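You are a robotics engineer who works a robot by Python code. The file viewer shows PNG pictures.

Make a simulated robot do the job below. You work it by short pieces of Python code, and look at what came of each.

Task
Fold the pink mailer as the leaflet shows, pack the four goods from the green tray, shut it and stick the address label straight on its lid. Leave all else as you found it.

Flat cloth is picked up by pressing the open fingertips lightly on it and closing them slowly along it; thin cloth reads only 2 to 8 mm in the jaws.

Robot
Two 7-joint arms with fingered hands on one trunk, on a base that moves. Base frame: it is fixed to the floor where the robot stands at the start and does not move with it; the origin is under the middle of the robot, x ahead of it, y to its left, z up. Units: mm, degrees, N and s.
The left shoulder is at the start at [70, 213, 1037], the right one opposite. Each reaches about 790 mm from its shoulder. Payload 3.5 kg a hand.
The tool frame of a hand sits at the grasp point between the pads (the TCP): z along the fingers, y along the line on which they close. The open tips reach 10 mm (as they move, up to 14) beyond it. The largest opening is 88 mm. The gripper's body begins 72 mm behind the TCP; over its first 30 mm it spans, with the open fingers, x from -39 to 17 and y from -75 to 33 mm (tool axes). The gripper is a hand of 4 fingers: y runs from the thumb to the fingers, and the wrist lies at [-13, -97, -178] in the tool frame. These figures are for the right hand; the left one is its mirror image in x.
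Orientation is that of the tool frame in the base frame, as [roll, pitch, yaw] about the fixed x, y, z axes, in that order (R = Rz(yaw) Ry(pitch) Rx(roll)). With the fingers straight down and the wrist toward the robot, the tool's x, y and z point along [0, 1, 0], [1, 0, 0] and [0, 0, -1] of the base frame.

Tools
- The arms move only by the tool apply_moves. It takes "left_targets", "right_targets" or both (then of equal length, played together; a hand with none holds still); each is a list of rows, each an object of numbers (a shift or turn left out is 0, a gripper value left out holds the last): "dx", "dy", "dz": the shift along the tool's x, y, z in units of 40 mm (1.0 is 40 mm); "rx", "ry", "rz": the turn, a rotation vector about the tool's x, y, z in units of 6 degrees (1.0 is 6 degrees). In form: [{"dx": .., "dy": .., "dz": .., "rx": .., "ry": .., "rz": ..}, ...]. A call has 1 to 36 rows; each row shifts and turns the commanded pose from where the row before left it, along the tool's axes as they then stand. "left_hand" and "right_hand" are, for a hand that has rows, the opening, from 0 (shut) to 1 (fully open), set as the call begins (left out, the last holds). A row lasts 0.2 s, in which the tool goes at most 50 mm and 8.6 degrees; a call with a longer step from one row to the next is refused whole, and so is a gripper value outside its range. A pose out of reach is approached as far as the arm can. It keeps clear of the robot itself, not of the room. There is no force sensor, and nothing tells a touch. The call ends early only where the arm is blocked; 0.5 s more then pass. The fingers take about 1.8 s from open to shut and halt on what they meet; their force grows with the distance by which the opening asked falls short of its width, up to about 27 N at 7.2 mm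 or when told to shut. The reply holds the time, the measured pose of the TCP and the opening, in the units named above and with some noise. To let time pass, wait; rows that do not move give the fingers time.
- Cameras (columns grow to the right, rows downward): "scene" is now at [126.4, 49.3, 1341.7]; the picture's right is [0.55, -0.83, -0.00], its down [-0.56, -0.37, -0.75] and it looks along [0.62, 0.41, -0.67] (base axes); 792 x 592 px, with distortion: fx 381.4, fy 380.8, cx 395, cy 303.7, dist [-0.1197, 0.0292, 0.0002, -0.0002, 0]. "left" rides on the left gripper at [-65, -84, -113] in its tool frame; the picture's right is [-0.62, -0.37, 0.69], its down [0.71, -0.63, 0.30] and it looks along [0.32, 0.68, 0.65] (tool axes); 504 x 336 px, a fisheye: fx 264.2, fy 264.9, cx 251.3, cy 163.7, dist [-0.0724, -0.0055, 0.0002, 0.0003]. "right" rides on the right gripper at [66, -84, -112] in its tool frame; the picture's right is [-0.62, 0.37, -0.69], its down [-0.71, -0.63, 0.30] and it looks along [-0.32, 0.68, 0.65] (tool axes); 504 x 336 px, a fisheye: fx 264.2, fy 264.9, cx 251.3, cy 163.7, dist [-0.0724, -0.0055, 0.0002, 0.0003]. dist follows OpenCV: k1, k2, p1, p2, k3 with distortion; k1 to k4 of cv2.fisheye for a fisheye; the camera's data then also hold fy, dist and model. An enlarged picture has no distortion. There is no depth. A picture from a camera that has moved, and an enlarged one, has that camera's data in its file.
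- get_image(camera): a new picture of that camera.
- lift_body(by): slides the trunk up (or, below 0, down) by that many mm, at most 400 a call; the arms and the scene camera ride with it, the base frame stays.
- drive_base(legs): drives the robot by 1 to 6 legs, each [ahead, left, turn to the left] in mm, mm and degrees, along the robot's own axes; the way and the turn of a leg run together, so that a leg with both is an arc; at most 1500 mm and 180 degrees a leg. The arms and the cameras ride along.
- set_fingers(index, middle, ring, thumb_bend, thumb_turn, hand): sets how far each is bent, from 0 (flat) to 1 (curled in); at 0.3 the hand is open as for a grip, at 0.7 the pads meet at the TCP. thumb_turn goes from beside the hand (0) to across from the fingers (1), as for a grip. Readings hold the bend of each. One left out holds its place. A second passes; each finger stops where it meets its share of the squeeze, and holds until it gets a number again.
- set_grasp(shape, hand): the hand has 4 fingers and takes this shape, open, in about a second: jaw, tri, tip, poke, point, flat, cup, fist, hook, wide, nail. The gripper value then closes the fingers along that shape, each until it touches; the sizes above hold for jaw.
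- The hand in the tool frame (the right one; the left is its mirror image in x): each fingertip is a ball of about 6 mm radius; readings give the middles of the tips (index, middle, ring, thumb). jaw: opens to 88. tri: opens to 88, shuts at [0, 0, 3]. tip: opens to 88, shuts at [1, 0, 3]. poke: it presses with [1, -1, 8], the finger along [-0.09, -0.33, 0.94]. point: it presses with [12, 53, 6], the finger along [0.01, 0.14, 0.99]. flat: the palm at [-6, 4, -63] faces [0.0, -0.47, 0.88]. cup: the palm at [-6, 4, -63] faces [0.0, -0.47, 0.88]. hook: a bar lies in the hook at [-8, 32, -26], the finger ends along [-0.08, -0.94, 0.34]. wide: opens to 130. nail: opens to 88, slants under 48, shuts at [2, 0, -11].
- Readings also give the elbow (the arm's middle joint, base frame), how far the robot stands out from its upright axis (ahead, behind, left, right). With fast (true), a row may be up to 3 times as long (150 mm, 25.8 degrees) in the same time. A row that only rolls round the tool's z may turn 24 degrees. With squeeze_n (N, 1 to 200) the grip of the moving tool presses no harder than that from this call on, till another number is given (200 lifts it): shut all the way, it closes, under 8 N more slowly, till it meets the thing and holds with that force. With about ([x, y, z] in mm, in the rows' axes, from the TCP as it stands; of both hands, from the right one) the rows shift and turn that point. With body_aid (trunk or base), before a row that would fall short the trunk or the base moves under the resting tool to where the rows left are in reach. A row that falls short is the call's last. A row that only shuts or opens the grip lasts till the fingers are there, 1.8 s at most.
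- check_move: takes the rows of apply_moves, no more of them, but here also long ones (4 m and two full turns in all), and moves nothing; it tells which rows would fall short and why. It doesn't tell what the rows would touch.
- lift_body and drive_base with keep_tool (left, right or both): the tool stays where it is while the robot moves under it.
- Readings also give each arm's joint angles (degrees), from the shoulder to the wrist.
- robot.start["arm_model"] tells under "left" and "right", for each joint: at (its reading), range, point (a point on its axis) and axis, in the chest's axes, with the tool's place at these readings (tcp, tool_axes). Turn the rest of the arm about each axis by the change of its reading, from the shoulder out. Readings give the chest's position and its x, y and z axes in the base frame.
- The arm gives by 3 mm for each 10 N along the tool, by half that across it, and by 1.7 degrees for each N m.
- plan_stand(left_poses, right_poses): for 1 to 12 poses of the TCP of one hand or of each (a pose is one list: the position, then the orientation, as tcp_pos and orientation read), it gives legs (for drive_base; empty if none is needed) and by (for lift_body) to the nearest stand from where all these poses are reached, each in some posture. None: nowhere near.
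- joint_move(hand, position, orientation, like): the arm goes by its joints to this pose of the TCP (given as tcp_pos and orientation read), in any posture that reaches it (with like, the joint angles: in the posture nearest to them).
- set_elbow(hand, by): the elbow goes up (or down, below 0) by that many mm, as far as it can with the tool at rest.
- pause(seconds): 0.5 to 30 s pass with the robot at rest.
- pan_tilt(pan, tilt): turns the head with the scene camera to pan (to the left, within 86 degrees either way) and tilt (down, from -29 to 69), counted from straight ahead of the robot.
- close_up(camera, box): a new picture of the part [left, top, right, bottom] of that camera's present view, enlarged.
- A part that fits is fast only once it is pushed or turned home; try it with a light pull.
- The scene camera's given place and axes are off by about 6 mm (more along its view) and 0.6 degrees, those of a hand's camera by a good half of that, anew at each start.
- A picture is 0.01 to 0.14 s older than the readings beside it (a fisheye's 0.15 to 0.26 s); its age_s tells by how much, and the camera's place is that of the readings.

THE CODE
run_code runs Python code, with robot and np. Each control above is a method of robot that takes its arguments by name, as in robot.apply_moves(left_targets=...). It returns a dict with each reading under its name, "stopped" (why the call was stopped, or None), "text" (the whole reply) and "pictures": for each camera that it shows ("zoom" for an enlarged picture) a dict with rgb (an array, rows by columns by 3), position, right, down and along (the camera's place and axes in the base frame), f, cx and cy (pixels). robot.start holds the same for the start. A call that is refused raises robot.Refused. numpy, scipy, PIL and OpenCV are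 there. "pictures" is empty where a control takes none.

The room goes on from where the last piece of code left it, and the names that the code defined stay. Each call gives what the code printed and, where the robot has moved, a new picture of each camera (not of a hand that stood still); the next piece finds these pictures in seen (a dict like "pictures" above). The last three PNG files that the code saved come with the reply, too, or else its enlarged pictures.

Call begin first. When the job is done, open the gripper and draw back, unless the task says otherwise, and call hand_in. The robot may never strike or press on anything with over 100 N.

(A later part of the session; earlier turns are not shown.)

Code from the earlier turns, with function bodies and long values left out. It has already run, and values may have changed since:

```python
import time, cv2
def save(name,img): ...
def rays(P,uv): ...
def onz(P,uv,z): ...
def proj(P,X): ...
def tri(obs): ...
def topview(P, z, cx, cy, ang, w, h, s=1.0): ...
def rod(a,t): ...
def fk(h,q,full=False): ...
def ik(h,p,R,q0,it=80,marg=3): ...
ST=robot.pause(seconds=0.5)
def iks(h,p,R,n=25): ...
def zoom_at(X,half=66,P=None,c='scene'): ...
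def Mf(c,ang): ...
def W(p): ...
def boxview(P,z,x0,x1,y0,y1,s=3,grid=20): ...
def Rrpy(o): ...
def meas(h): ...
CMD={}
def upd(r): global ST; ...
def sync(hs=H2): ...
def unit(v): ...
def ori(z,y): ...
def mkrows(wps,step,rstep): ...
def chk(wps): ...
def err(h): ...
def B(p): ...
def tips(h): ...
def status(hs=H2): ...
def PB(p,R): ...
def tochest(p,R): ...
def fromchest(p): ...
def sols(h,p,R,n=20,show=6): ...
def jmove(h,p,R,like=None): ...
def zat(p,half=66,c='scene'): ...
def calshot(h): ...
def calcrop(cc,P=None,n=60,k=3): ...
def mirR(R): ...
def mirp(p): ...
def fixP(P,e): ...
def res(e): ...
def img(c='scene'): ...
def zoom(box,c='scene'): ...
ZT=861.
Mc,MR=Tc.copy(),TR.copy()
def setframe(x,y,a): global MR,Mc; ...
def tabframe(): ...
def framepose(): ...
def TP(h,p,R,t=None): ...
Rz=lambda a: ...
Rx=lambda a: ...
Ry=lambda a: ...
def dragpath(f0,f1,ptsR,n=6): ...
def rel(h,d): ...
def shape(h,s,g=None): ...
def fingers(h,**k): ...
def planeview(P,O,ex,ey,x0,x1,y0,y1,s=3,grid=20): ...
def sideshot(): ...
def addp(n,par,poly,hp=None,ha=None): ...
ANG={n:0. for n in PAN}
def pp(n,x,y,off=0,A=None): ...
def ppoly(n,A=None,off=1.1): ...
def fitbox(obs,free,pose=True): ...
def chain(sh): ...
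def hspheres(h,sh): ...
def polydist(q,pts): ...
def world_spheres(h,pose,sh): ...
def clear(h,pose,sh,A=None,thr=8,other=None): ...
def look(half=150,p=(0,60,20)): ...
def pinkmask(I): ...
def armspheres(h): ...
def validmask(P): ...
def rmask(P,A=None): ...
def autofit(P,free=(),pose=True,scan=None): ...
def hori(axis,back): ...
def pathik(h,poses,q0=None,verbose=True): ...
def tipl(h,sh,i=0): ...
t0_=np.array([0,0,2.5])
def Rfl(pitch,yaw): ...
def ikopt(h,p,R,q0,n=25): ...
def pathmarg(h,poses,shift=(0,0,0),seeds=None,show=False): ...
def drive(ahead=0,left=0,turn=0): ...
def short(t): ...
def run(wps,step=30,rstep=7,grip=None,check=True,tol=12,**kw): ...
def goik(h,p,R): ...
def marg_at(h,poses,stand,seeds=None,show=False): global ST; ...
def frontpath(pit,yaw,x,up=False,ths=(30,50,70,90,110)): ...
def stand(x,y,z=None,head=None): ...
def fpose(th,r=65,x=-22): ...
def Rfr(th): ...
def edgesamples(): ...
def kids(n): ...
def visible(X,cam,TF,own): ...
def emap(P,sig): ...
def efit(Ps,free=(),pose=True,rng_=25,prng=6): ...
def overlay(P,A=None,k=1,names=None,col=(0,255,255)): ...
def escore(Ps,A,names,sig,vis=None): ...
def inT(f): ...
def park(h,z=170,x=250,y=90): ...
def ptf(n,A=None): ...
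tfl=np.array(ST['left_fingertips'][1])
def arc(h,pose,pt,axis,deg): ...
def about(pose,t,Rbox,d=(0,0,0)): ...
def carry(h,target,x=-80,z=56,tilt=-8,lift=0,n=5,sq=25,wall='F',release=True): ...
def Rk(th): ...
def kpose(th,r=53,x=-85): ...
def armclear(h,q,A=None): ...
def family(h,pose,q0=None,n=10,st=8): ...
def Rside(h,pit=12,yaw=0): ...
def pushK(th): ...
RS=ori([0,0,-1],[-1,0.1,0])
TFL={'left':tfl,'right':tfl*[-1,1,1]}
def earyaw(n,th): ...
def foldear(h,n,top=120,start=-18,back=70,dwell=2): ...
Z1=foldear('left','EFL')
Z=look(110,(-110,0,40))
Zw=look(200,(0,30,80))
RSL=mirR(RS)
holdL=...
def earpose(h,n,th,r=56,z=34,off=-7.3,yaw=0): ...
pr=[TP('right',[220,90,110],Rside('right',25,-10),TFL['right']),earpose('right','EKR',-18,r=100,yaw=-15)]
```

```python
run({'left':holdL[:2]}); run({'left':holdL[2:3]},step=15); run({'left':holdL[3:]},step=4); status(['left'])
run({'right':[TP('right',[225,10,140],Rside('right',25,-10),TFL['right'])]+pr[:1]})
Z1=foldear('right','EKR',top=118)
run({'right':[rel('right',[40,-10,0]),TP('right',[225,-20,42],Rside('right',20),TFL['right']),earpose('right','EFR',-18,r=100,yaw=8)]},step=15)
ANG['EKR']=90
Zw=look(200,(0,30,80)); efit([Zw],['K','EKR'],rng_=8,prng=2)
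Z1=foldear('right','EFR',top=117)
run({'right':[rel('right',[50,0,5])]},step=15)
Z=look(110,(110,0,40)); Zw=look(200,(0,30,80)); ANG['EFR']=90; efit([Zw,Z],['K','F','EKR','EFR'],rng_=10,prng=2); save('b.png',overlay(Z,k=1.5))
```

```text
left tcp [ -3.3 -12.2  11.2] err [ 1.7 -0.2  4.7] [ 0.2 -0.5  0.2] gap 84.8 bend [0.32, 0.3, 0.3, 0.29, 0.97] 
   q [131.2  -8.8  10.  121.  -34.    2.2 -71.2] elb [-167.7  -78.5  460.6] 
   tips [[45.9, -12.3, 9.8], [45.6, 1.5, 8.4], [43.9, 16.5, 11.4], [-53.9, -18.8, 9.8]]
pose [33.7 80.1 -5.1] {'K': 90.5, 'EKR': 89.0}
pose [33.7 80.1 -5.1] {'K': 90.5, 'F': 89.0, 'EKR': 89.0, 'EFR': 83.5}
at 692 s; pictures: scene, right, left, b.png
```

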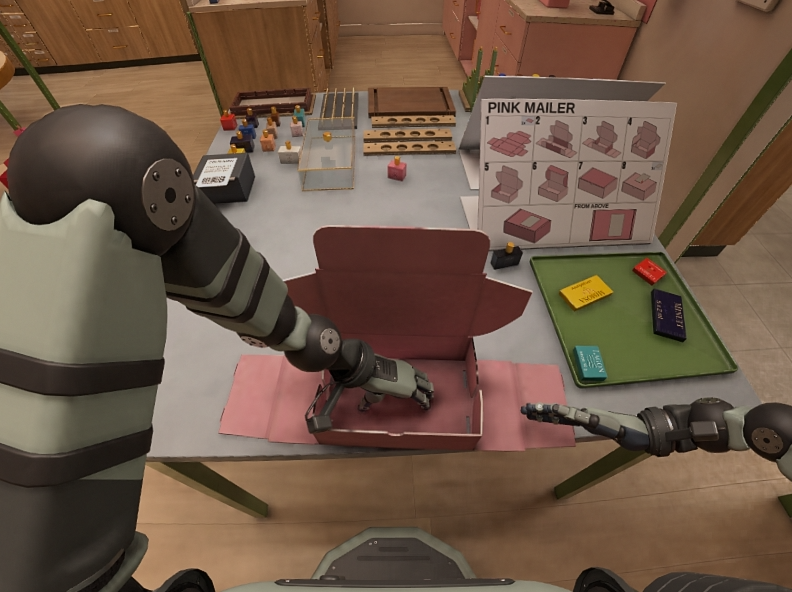

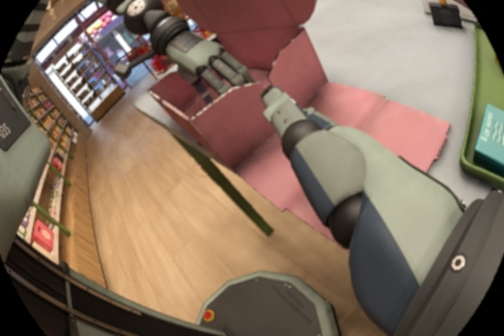

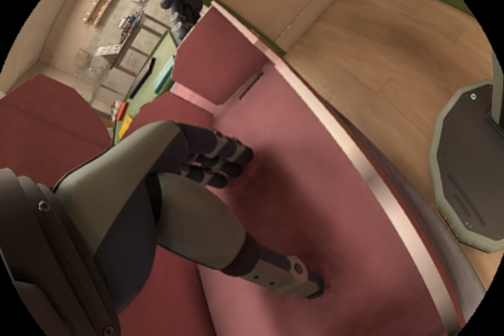

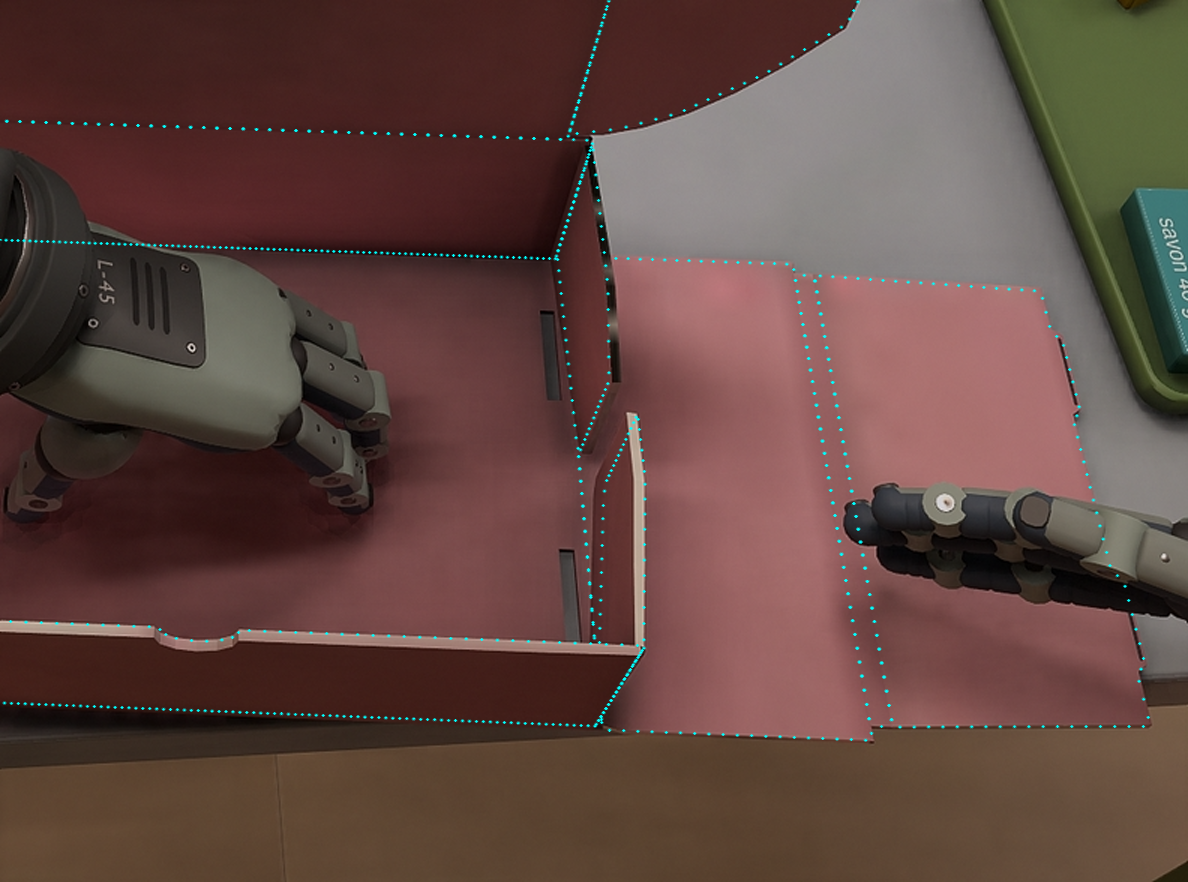

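```python
ANG.update(EFR=85,EKR=88)
tR=TFL['right']
def pushLid(th,x=92): return TP('right',pp('Lid',x,153+45,7.1,{'K':th}),Rside('right',15,12),tR)
w=[TP('right',[200,-20,125],Rside('right',15,12),tR),TP('right',[92,45,122],Rside('right',15,12),tR),pushLid(92),pushLid(84.5)]
for p in w: print(clear('right',p,'flat',{'K':85},thr=6,other=('left',CMD['left'],'open')))
run({'right':w[:2]},step=20); run({'right':w[2:]},step=3); upd(robot.pause(seconds=1)); run({'right':[w[2]]},step=3); run({'right':[w[1],TP('right',[250,-60,125],Rside('right',15,12),tR)]},step=20)
Zw=look(200,(0,30,80)); ANG['K']=87; efit([Zw],['K','Lid'],rng_=5,prng=1.5)
Z=look(66,(240,-70,0)); save('a.png',overlay(Zw)); 
save('b.png',inT(lambda:boxview(Z,ZT+1,180,360,-50,60,6,10)))
```

```text
{}
{}
{}
{'Lid': ('midtip', -0.8), 'WR': ('ringtip', 4.8)}
pose [32.9 80.3 -5.1] {'K': 86.5, 'Lid': -0.5}
at 703 s; pictures: scene, right, a.png, b.png
```

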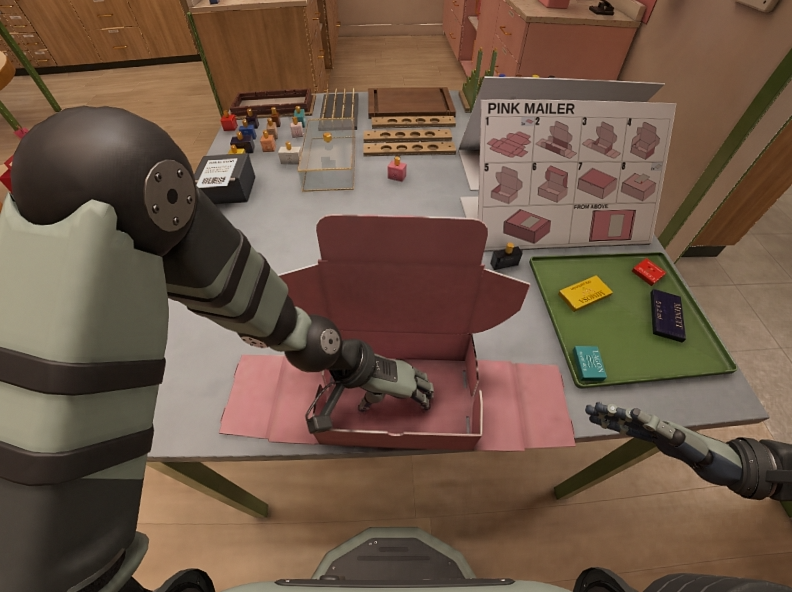

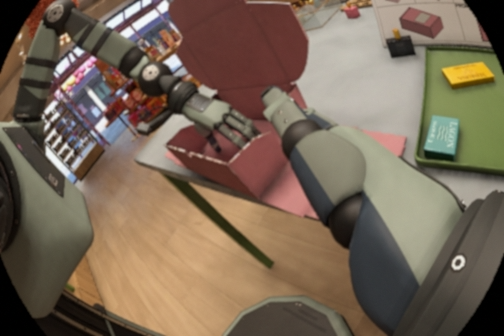

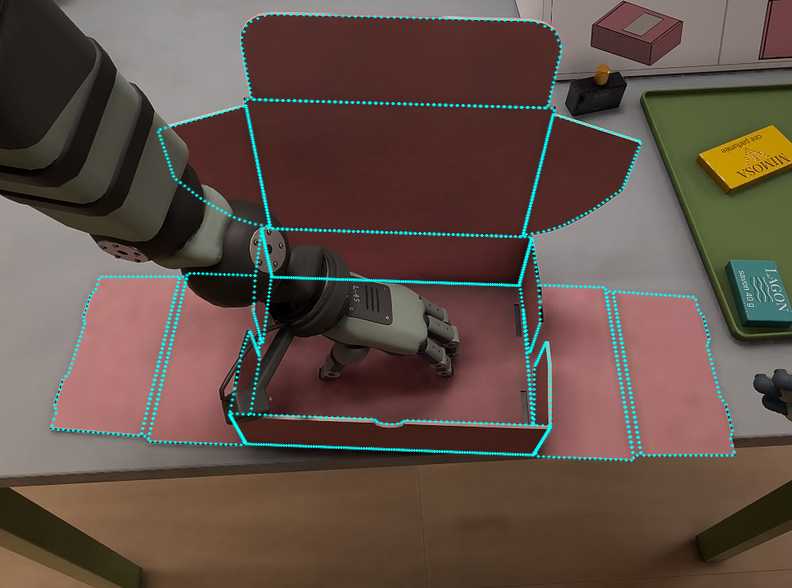

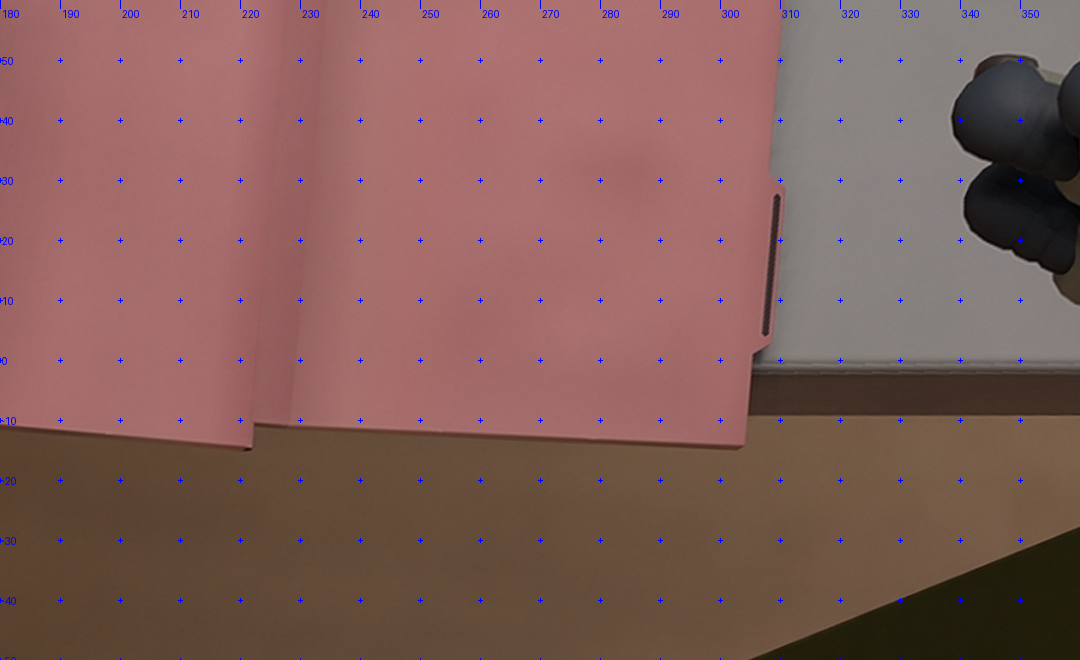

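```python
tI=np.array(ST['right_fingertips'][0]); print(ST['right_fingertips'])
def Rroll(h,roll,pit=5,yaw=0):
    "hand pointing inward along x; roll 0 = thumb up, 90 = palm up"
    R=Rz(yaw)@Ry(pit)@Rx(-roll)@hori([1,0,0],[0,1,0])
    return R if h=='left' else mirR(R)
def TT(h,p,R,t): return inT(lambda:TP(h,p,R,t))
w=[TT('right',[300,-50,60],Rroll('right',35,5,8),tI),TT('right',[292,-35,-16],Rroll('right',35,5,8),tI),TT('right',[288,-10.5,-16],Rroll('right',35,5,8),tI),TT('right',[288,-10,8],Rroll('right',35,5,8),tI),TT('right',[286,-4,20],Rroll('right',45,5,8),tI),TT('right',[282,8,32],Rroll('right',65,5,8),tI)]
for p,a in zip(w,(0,0,0,6,10,14)): print(clear('right',p,'flat',{'SR':a},thr=6))
print(short(chk({'right':w})))
run({'right':w[:2]},step=20); run({'right':w[2:3]},step=5); status(['right'])
run({'right':w[3:5]},step=4); status(['right'])
Z=look(100,(230,-40,10)); save('a.png',overlay(Z,{'SR':9}))
```

```text
[[10.1, 81.7, -20.7], [-9.3, 89.1, -17.1], [-28.6, 83.5, -21.1], [34.3, 46.5, -39.3]]
{}
{}
{}
{'IR': ('idxtip', -1.2)}
{'IR': ('idxtip', -4.1)}
{'IR': ('idxtip', -7.2)}
every row is in reach
right tcp [ 286.5 -140.3   20.8] err [-1.4 -1.7 -2.2] [-0.   0.2 -0.2] gap 0.0 bend [0.0, 0.0, 0.0, 0.7, 0.0] 
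   q [104.   93.9  20.  100.5   7.4 -73.7 -28.2] elb [ 513.5 -290.4  262.3] 
   tips [[260.7, -69.4, -18.1], [254.5, -77.1, -36.7], [261.6, -90.3, -50.7], [295.0, -70.1, 13.8]]
right tcp [ 284.7 -127.5   69.4] err [ 0.  -2.7 -1.1] [ 0.1  0.4 -0.3] gap 80.7 bend [0.0, 0.0, 0.0, 0.7, 0.0] 
   q [100.1 102.1  41.  106.3  31.9 -71.9 -24.8] elb [ 512.8 -329.8  260.5] 
   tips [[261.2, -63.5, 18.9], [252.9, -74.6, 2.3], [259.6, -90.0, -9.3], [294.2, -59.8, 50.4]]
at 711 s; pictures: scene, right, a.png
```

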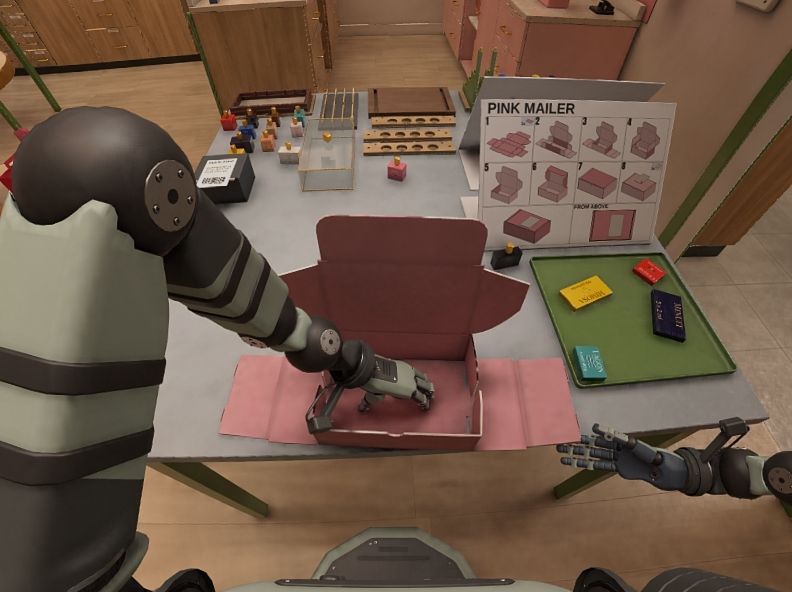

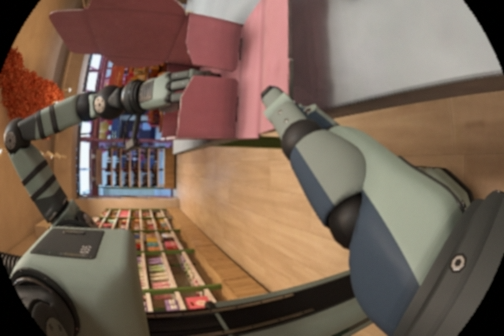

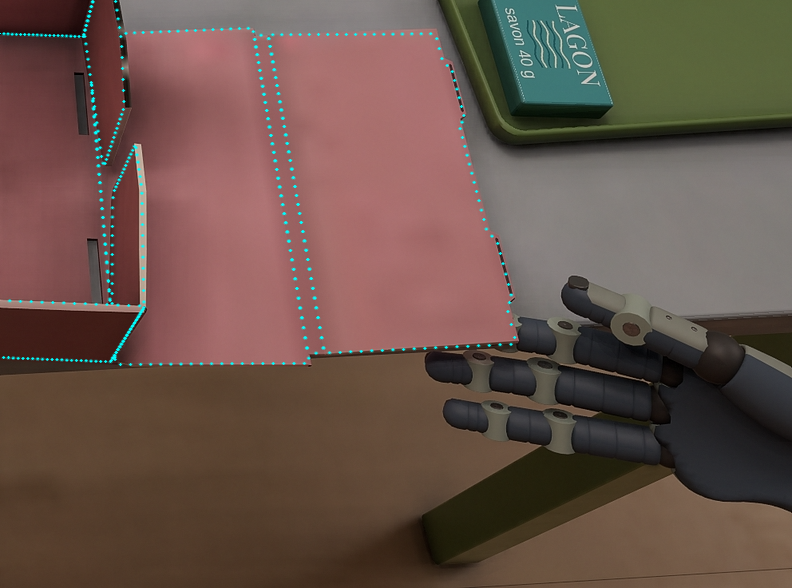

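```python
def sidepose(h,r,th,y=-35,roll=85,pit=-5,yaw=0,off=-7.3):
    s=1 if h=='right' else -1; n='SR' if s>0 else 'SL'
    return TP(h,pp(n,s*(117.5+r),y,off,{n:th}),Rroll(h,roll,pit,yaw),TFL[h])
w=[sidepose('right',138,16,-66,60,0,4),sidepose('right',138,25,-50,80,-3),sidepose('right',138,35,-38),sidepose('right',115,42),sidepose('right',88,45),sidepose('right',63,46,pit=0)]
for p,a in zip(w,(18,25,35,42,45,46)): print(clear('right',p,'flat',{'SR':a*0.8,'PR':a*0.2,'IR':a*0.2},thr=6))
w2=[sidepose('right',63,t,pit=np.interp(t,[46,90],[0,15])) for t in (55,65,75,83,88)]
print(short(chk({'right':w+w2})))
run({'right':w[:3]},step=5,rstep=5); status(['left'])
Z=look(120,(190,-10,40)); ANG.update(SR=28,PR=7,IR=7); efit(Z,['SR','IR'],rng_=12,pose=False); save('a.png',overlay(Z))
```

```text
{'IR': ('idxtip', -7.1)}
{'IR': ('idxtip', -6.2)}
{'IR': ('idxtip', -4.9)}
{'IR': ('idxtip', -7.0)}
{'SR': ('midtip', 5.2), 'PR': ('midtip', 0.2), 'IR': ('midtip', -7.1)}
{'SR': ('midtip', -6.8), 'PR': ('idx2', -4.9), 'IR': ('idx2', -5.2)}
every row is in reach
left tcp [ -5.1 -11.8  11. ] err [0.5 0.6 4.5] [ 0.2 -0.7  0.3] gap 85.2 bend [0.32, 0.3, 0.3, 0.29, 0.97] 
   q [131.1  -8.6   9.8 120.9 -34.2   2.1 -71.4] elb [-171.4  -79.6  459.1] 
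   tips [[44.1, -12.0, 9.8], [43.5, 2.6, 7.5], [42.1, 16.8, 11.4], [-55.8, -18.4, 9.4]]
pose [32.9 80.3 -5.1] {'SR': 29.5, 'IR': 7.0}
at 717 s; pictures: scene, right, a.png
```

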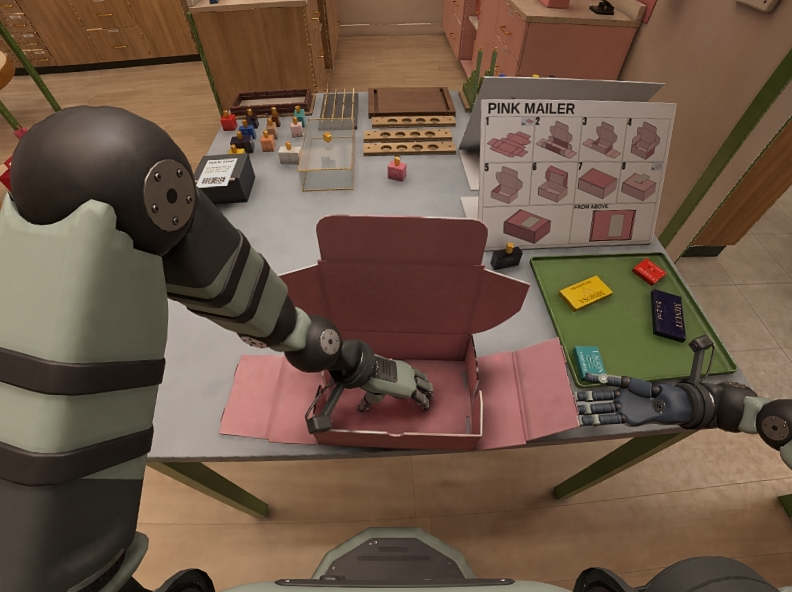

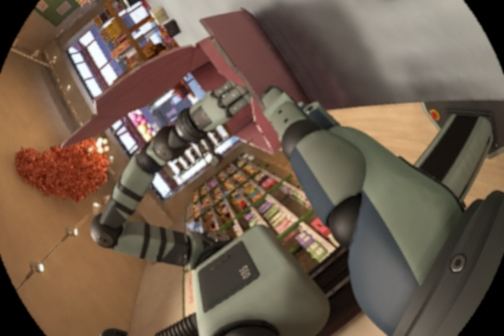

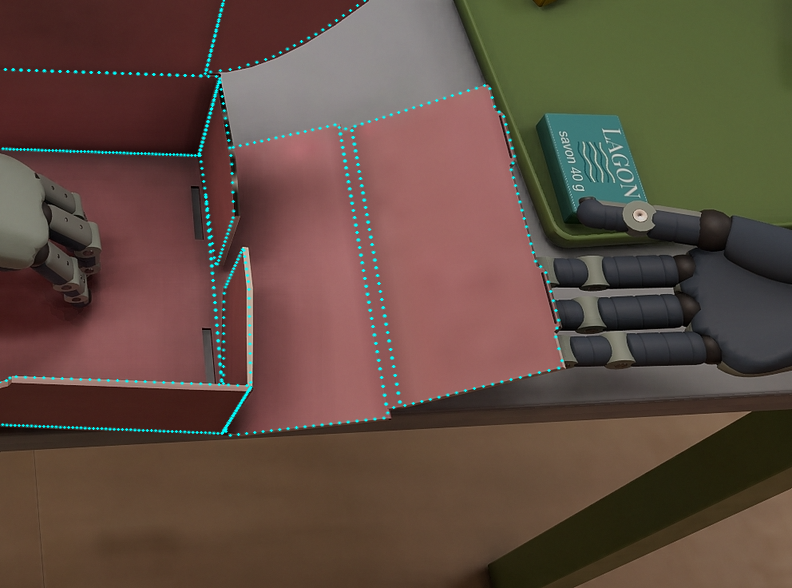

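```python
run({'right':w[3:]},step=5,rstep=5)
run({'right':w2[:2]},step=4,rstep=5)
Z=look(120,(150,-10,70)); ANG.update(SR=66,PR=2,IR=2); efit(Z,['SR','IR'],rng_=10,pose=False); save('a.png',overlay(Z))
run({'right':w2[2:]},step=3,rstep=5); status()
Z=look(120,(130,-10,70)); Zw=look(200,(0,30,80)); ANG.update(SR=88); efit([Z,Zw],['SR','IR','K'],rng_=6,prng=2); save('b.png',overlay(Z,k=1.5))
```

```text
pose [32.9 80.3 -5.1] {'SR': 65.0, 'IR': 2.5}
left tcp [ -4.7 -11.9  11.7] err [1.  0.6 5.2] [ 0.1 -0.8  0.2] gap 85.0 bend [0.32, 0.3, 0.3, 0.29, 0.97] 
   q [131.1  -8.6   9.8 121.  -34.2   2.2 -71.4] elb [-168.7  -78.5  456.4] 
   tips [[44.5, -12.2, 10.6], [45.2, 2.7, 8.1], [42.6, 16.7, 12.1], [-55.4, -18.4, 10.0]]
right tcp [146.7 -32.8 153.1] err [1.3 0.4 0.2] [ 0.2 -0.1 -0. ] gap 0.0 bend [0.0, 0.0, 0.0, 0.7, 0.0] 
   q [148.5  91.2  12.1 128.5  19.3 -43.1  51.1] elb [ 513.1 -264.   274.8] 
   tips [[134.3, -15.7, 71.4], [128.6, -34.8, 64.6], [134.7, -54.1, 65.7], [165.2, 6.3, 97.8]]
pose [32.7 79.3 -5.2] {'SR': 93.5, 'IR': 2.5, 'K': 86.5}
at 726 s; pictures: scene, right, a.png, b.png
```

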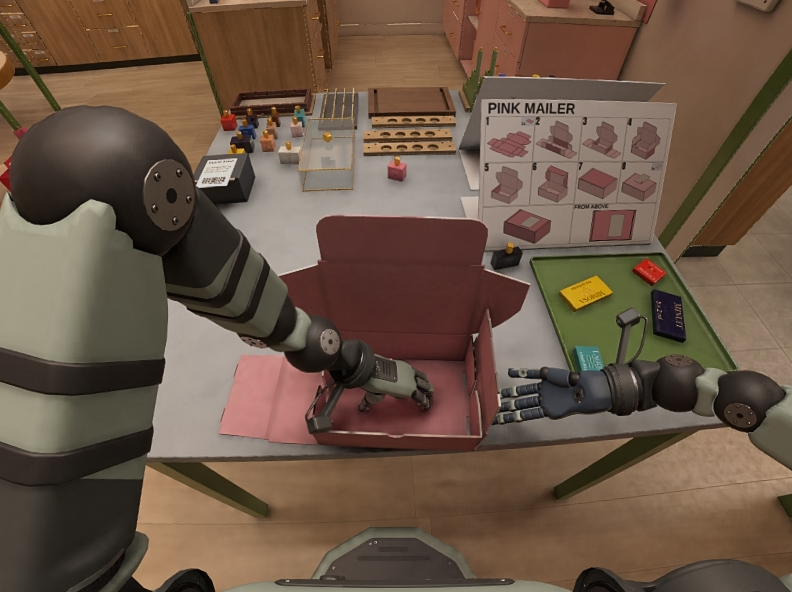

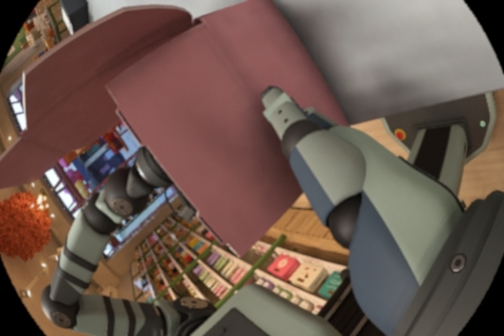

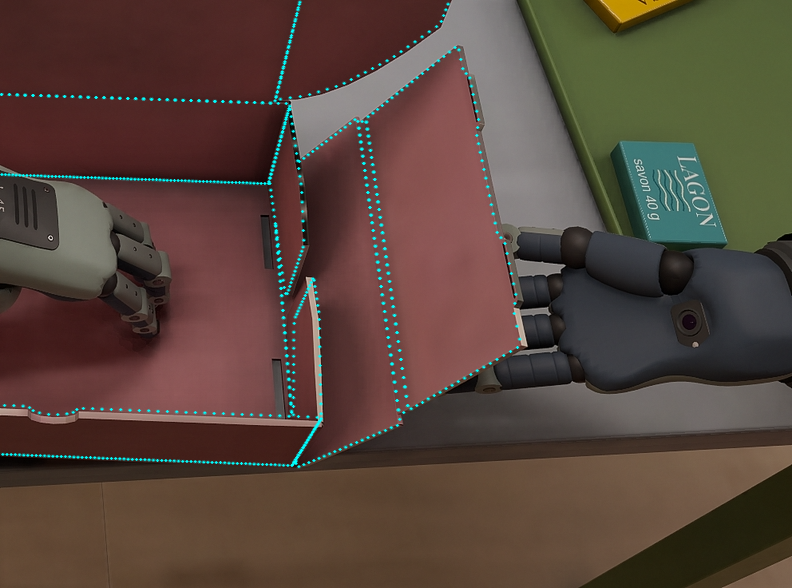

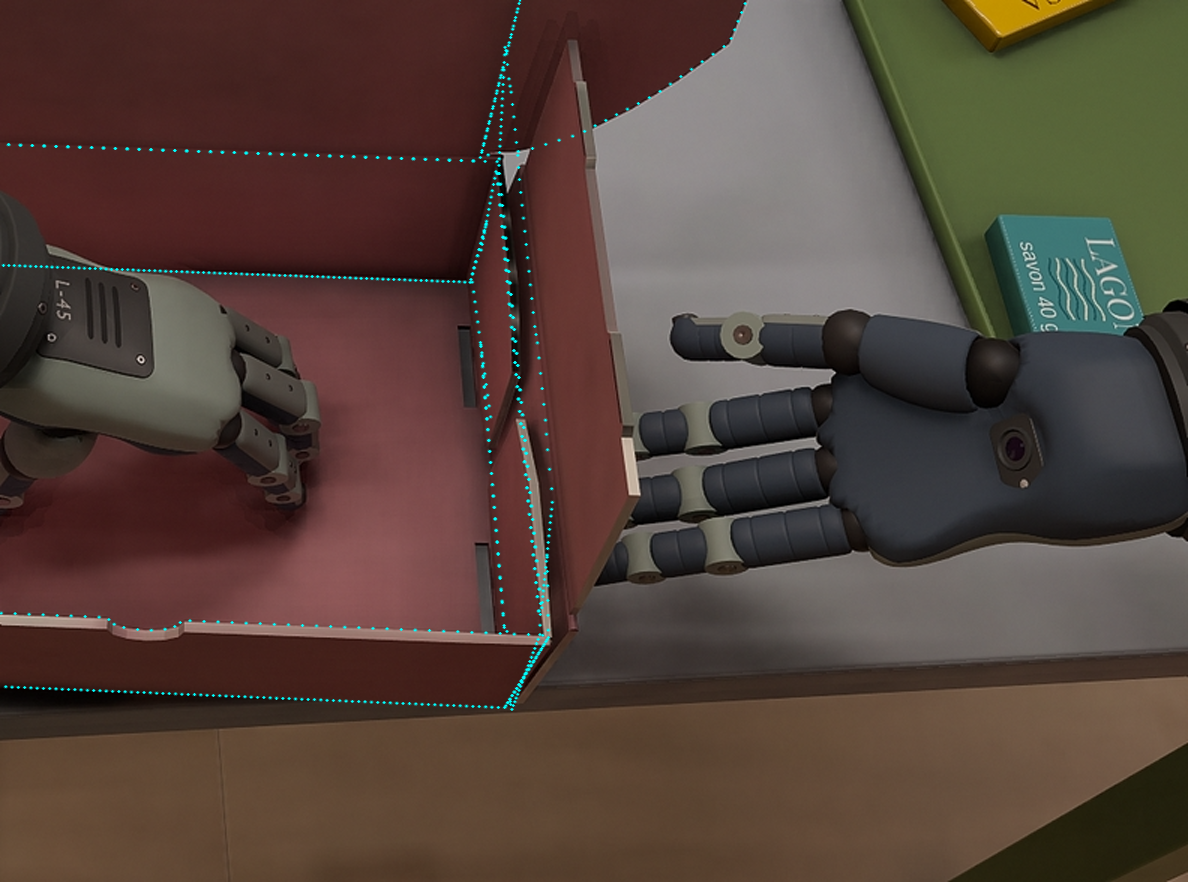

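```python
run({'right':[sidepose('right',63,91.5,pit=15)]},step=2); upd(robot.pause(seconds=4)); status(['right'])
Z=look(100,(125,-10,70)); ANG.update(SR=89.5,PR=2,IR=2); save('a.png',overlay(Z,k=1.5))
run({'right':[sidepose('right',63,t,pit=15) for t in (80,70,60,52)]},step=2.5)
run({'right':[rel('right',[90,-10,10])]},step=20)
Z=look(120,(150,-10,70)); ANG.update(SR=62); efit(Z,['SR','IR'],rng_=10,pose=False); save('b.png',overlay(Z))
```

```text
right tcp [140.8 -34.4 153.5] err [ 0.4 -1.3 -0.1] [ 0.3 -0.   0.1] gap 0.0 bend [0.0, 0.0, 0.0, 0.7, 0.0] 
   q [148.5  89.9  11.6 129.5  17.9 -41.7  52.2] elb [ 510.4 -260.   280.9] 
   tips [[129.2, -17.2, 71.7], [123.2, -35.7, 64.2], [129.7, -55.5, 66.0], [159.8, 4.8, 98.5]]
pose [32.7 79.3 -5.2] {'SR': 65.5, 'IR': 1.0}
at 738 s; pictures: scene, right, a.png, b.png
```

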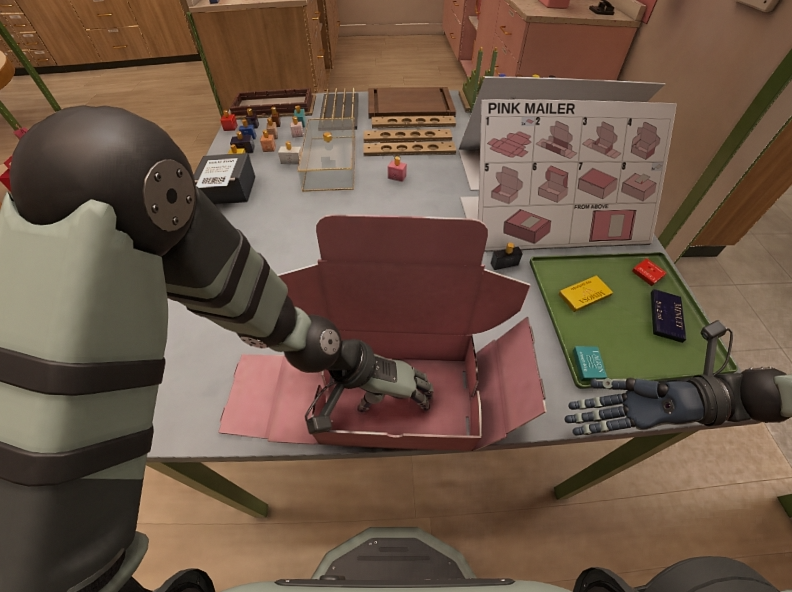

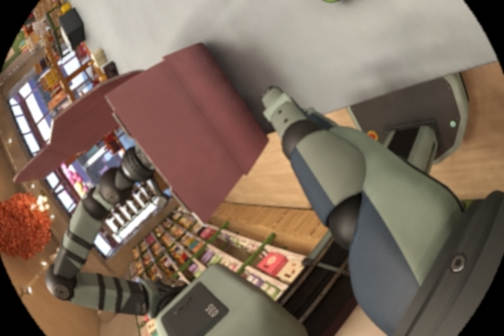

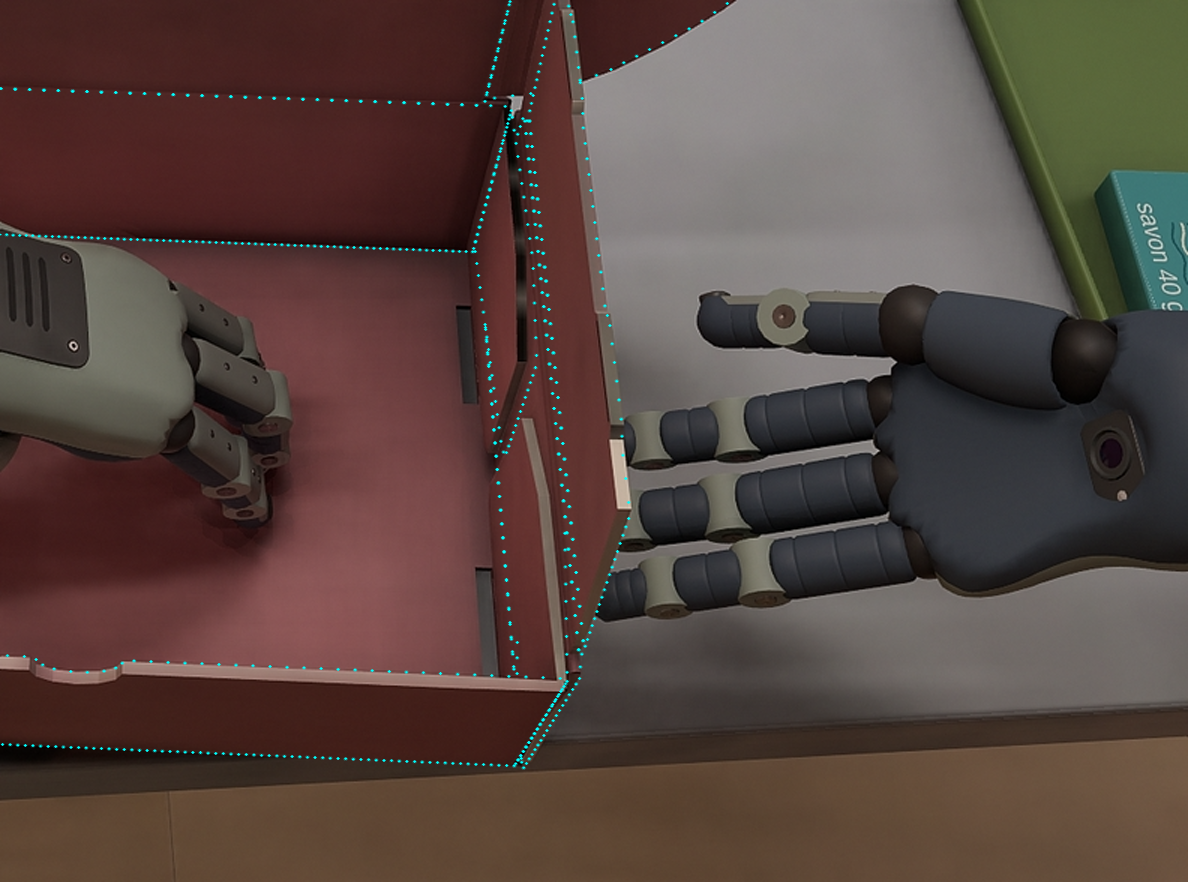

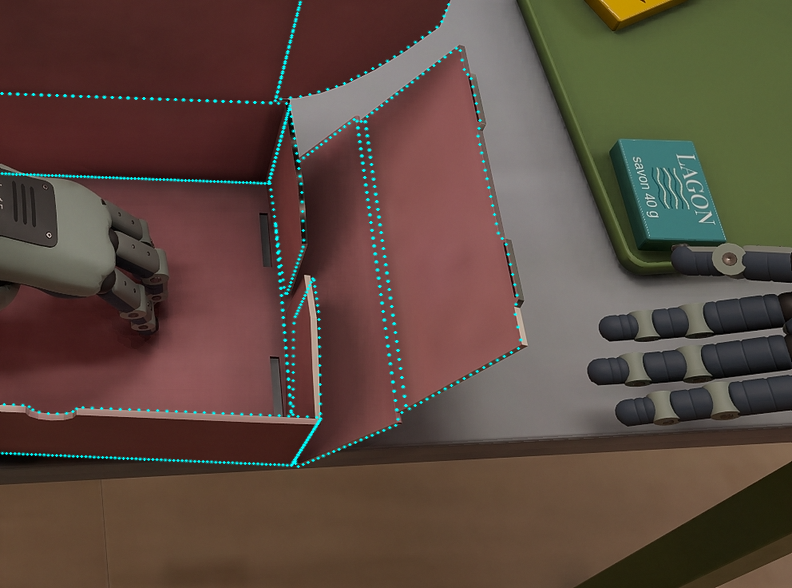

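```python
def rollpose(h,psi,r=46,zt=35,S=90,y0=-9,xt=126.3,offf=-7.3):
    s=1 if h=='right' else -1
    def Pf(ps,S_): return pp('IR',202+r,0,offf,{'SR':S_,'PR':ps/2,'IR':ps/2})[[0,2]]
    Pt=np.array([xt,zt]); f=Pf(psi,S)
    if psi<90: Pt=f+(Pt-Pf(90,90))
    d=f-Pt; g=(np.linalg.norm(d)-14)/86; ty=unit([d[0],0,d[1]]); tz=np.array([-ty[2],0,ty[0]]); R=ori(tz,ty)
    m=(f+Pt)/2; p=np.array([m[0],y0,m[1]])-3*tz
    if s<0: p=mirp(p); R=mirR(R)
    return PB(p,R),float(g)
run({'left':[rel('left',[0,0,14])]}); run({'left':[CMD['left']]},grip={'left':0.65})
holdL=[TP('left',[-32,-12,16],RSL,t0_),TP('left',[-32,-12,3],RSL,t0_)]
print(clear('left',holdL[-1],0.65,thr=15))
run({'left':holdL},step=5); status(['left'])
for psi,S in [(2,56),(2,65),(10,80),(30,90),(60,90),(90,90),(110,90),(130,90),(150,90),(165,90),(180,90)]:
    p,g=rollpose('right',psi,S=S); A={'SR':max(S,65),'PR':psi/2,'IR':psi/2}
    print(psi,S,round(g,2),B(p[0]),clear('right',p,g,A,thr=5,other=('left',holdL[-1],0.65)),clear('left',holdL[-1],0.65,A,thr=-10))
ps=[rollpose('right',2,S=50)[0]]+[rollpose('right',t)[0] for t in (30,90,130,180)]
p1=(ps[0][0]+MR@np.array([40,0,60]),ps[0][1])
print(short(chk({'right':[p1]+ps})),np.round(pathmarg('right',[p1]+ps)[0]))
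```

```text
{'base': ('midtip', -5.8), 'table': ('midtip', -3.5)}
left tcp [-30.6 -11.6  11.2] err [1.4 0.4 5.7] [ 0.1 -0.2  0.2] gap 57.4 bend [0.44, 0.45, 0.44, 0.44, 0.99] 
   q [131.3  -5.6   6.4 122.4 -35.2   0.2 -75.4] elb [-185.5  -78.   461.5] 
   tips [[3.1, -13.6, 8.6], [2.6, 0.4, 7.7], [1.7, 15.2, 10.3], [-65.0, -15.2, 8.0]]
2 56 0.79 [227.   -9.   80.6] {} {}
2 65 0.79 [209.6  -9.   91.5] {'IR': ('mid2', -0.8)} {}
10 80 0.79 [170.7  -9.  104.6] {'IR': ('midtip', 0.4)} {}
30 90 0.79 [130.9  -9.  103.1] {'IR': ('midtip', 0.3)} {}
60 90 0.79 [109.8  -9.   88.3] {'IR': ('midtip', 0.2)} {}
90 90 0.79 [98.7 -9.  65.2] {'EFR': ('thtip', -1.7), 'SR': ('thtip', 2.3), 'IR': ('midtip', 0.1)} {}
110 90 0.67 [98. -9. 57.] {'EFR': ('thtip', -2.0), 'SR': ('thtip', 1.9), 'IR': ('idxtip', -0.2)} {}
130 90 0.53 [100.2  -9.   49.3] {'EFR': ('thtip', -2.4), 'SR': ('thtip', 1.6), 'IR': ('idxtip', -0.4)} {}
150 90 0.37 [104.7  -9.   42.8] {'EFR': ('thtip', -2.6), 'SR': ('thtip', 1.4), 'IR': ('idxtip', -0.6)} {}
165 90 0.24 [109.4  -9.   39.2] {'EFR': ('thtip', -2.7), 'SR': ('thtip', 1.2), 'IR': ('idxtip', -0.7)} {}
180 90 0.1 [114.8  -9.   37.1] {'EFR': ('thtip', -2.8), 'SR': ('thtip', 1.2), 'IR': ('idxtip', -0.8)} {}
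every row is in reach [40. 38. 24. 25. 20. 17.]
at 742 s; pictures: scene, left
```

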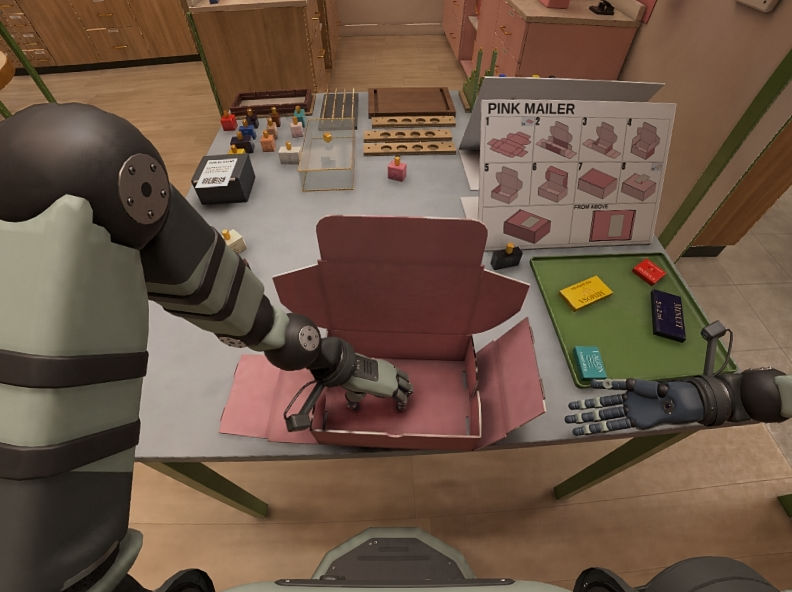

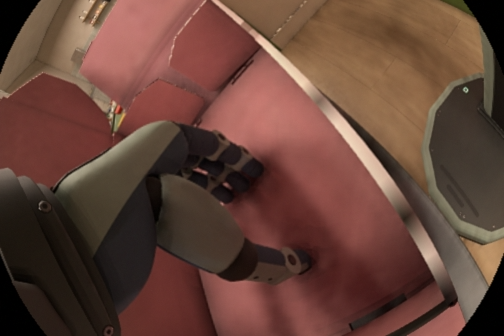

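```python
run({'right':[rel('right',[50,-10,70])]})
pm=(p1[0]+MR@np.array([20,-15,50]),p1[1]); run({'right':[pm]})
shape('right','jaw',0.8); run({'right':[CMD['right']]},squeeze_n=200); print(ST['right_fingertips'])
rp=lambda psi,**k: rollpose('right',psi,xt=124.8,**k)
run({'right':[p1,rp(2,S=52)[0]]},step=15)
run({'right':[rp(2,S=65)[0],rp(10,S=80)[0],rp(25,S=88)[0],rp(40)[0],rp(55)[0]]},step=4); status()
Z=look(120,(110,-10,70)); ANG.update(SR=89,PR=30,IR=25); save('a.png',overlay(Z))
run({'right':[rp(t)[0] for t in (70,80,90)]},step=4); status()
Z=look(120,(110,-10,70)); ANG.update(SR=89,PR=48,IR=42); save('b.png',overlay(Z,k=1.5))
```

```text
[[4.8, 40.3, 3.3], [-9.9, 40.7, 3.5], [-23.0, 42.2, 0.0], [-0.3, -42.4, 2.4]]
left tcp [-30.  -11.6  11.8] err [2.  0.4 6.3] [0.1 0.1 0.1] gap 56.1 bend [0.45, 0.46, 0.44, 0.44, 0.99] 
   q [132.4  -5.7   6.7 122.7 -35.   -0.4 -74.8] elb [-182.5  -79.9  460.2] 
   tips [[3.7, -13.7, 9.0], [2.1, 0.4, 9.4], [2.4, 15.1, 10.7], [-63.9, -16.4, 9.3]]
right tcp [113.1 -10.1  92.7] err [ 1.  -1.1  1.3] [-0.2  0.5  0.4] gap 71.3 bend [0.38, 0.36, 0.38, 0.38, 0.98] 
   q [  91.    75.8   61.9  121.2    0.1  -40.6 -115.9] elb [ 493.2 -187.7  275.8] 
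   tips [[81.2, -15.2, 120.1], [80.7, -1.4, 120.7], [82.9, 12.8, 122.3], [141.6, -9.8, 61.2]]
left tcp [-30.  -11.6  11.8] err [2.  0.4 6.3] [0.1 0.1 0.1] gap 56.1 bend [0.45, 0.46, 0.44, 0.44, 0.99] 
   q [132.4  -5.8   6.7 122.7 -34.9  -0.3 -74.7] elb [-184.7  -80.9  462.8] 
   tips [[3.7, -13.7, 9.0], [2.1, 0.4, 9.4], [2.4, 15.1, 10.7], [-63.9, -16.4, 9.3]]
right tcp [ 96.9 -10.   63.6] err [-1.1 -1.  -1.6] [-0.2  0.5  0.4] gap 70.0 bend [0.38, 0.38, 0.38, 0.38, 0.98] 
   q [  87.2   71.3   59.9  119.2   -3.9  -38.2 -118.3] elb [ 483.9 -168.   264.6] 
   tips [[65.0, -15.8, 89.6], [65.8, -1.7, 90.6], [66.7, 12.9, 93.2], [125.4, -9.6, 32.1]]
at 765 s; pictures: scene, right, a.png, b.png
```

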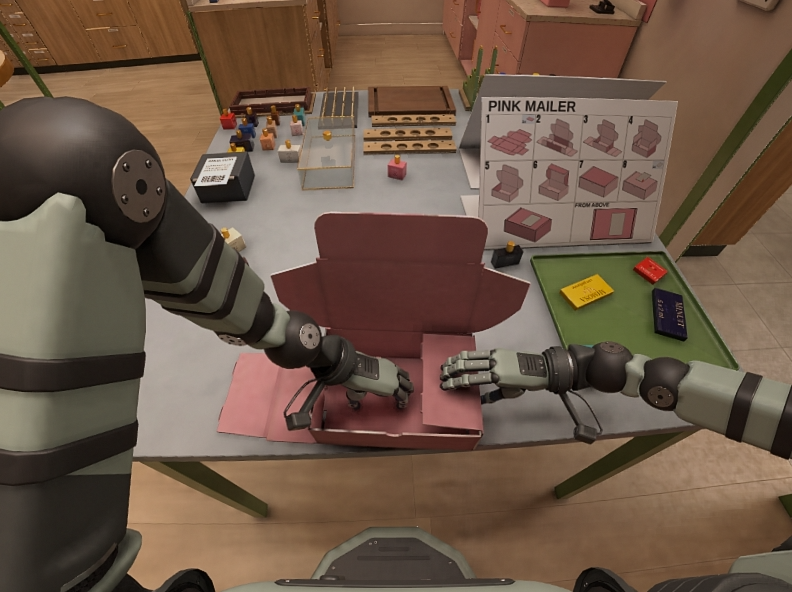

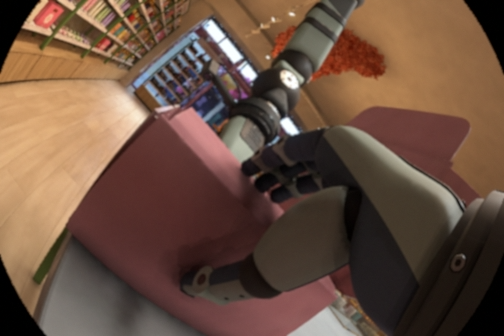

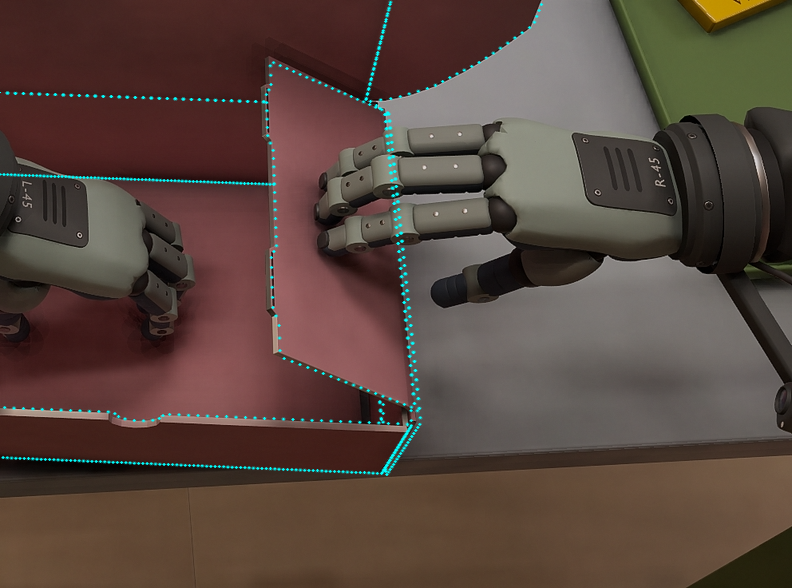

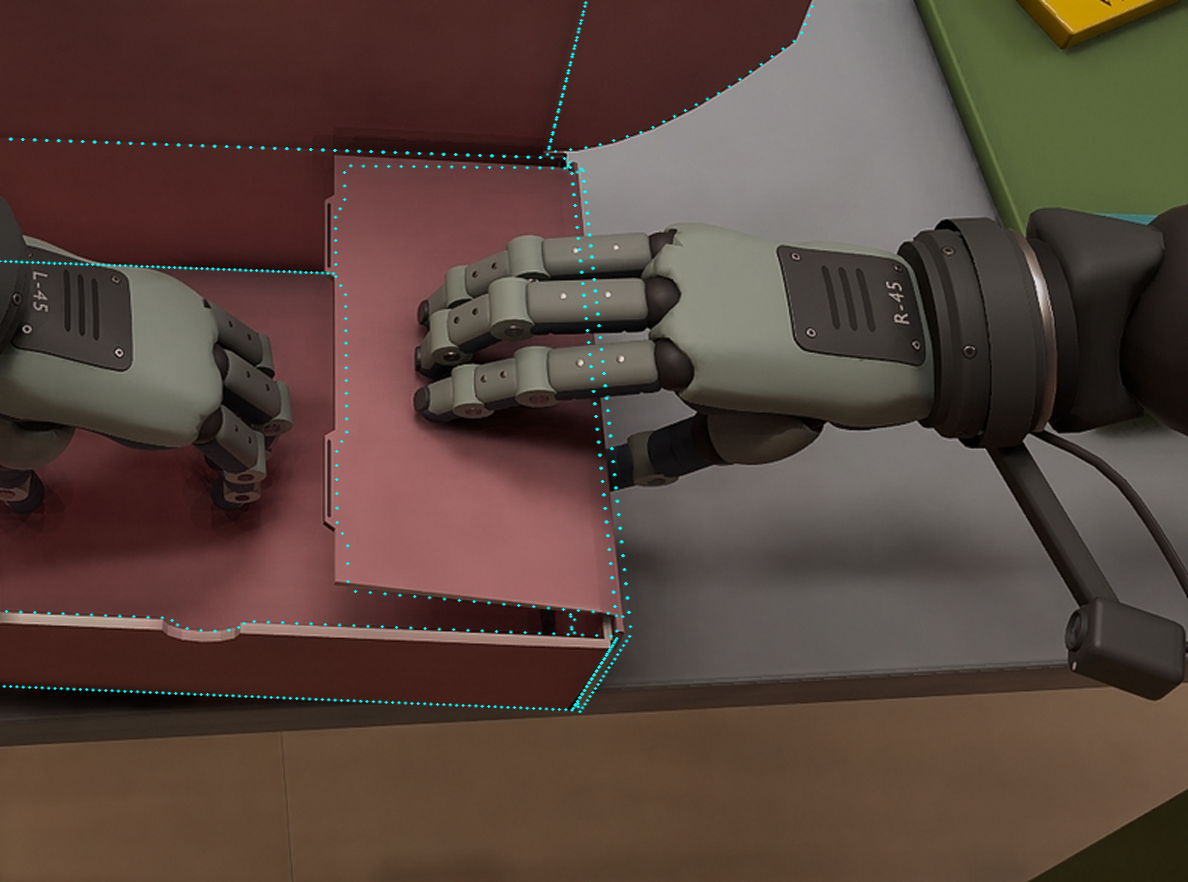

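```python
Zw=look(200,(0,30,80)); efit([Z,Zw],['K','F'],rng_=3,prng=2)
def rollsteps(h,psis,**k):
    for psi in psis:
        p,g=rollpose(h,psi,**k); run({h:[p]},grip={h:g},step=2.5,rstep=2.5)
        t=tips(h); print(psi,'g %.2f gap %.1f'%(g,ST[h+'_finger_gap']),'mid',t[1],'thumb',t[3],'err',err(h)[0])
rollsteps('right',(102,114,126,138,150),xt=124.8)
Z=look(110,(100,-10,50)); ANG.update(SR=90,PR=80,IR=70); save('b.png',overlay(Z,k=1.5)); save('a.png',cv2.resize(img('left')['rgb'],None,fx=2,fy=2))
```

```text
pose [30.4 80.  -5.6] {'K': 86.5, 'F': 88.5}
102 g 0.70 gap 67.4 mid [66.8 -3.2 81. ] thumb [125.  -10.8  33.9] err [ 1.2 -2.2 -0.6]
114 g 0.63 gap 64.6 mid [64.3 -0.3 72.8] thumb [125.4  -9.1  34.8] err [ 0.1 -0.6  0.4]
126 g 0.54 gap 54.9 mid [65.8 -2.1 62.4] thumb [123.8 -10.3  35.7] err [-1.4 -1.8  0.6]
138 g 0.45 gap 40.6 mid [75.3 -1.1 52.2] thumb [125.7 -11.   35.8] err [ 0.8 -2.  -0.3]
150 g 0.35 gap 33.3 mid [78.9 -2.1 44.2] thumb [124.1 -11.2  35.9] err [-1.4 -1.9 -0.7]
at 772 s; pictures: scene, right, b.png, a.png
```

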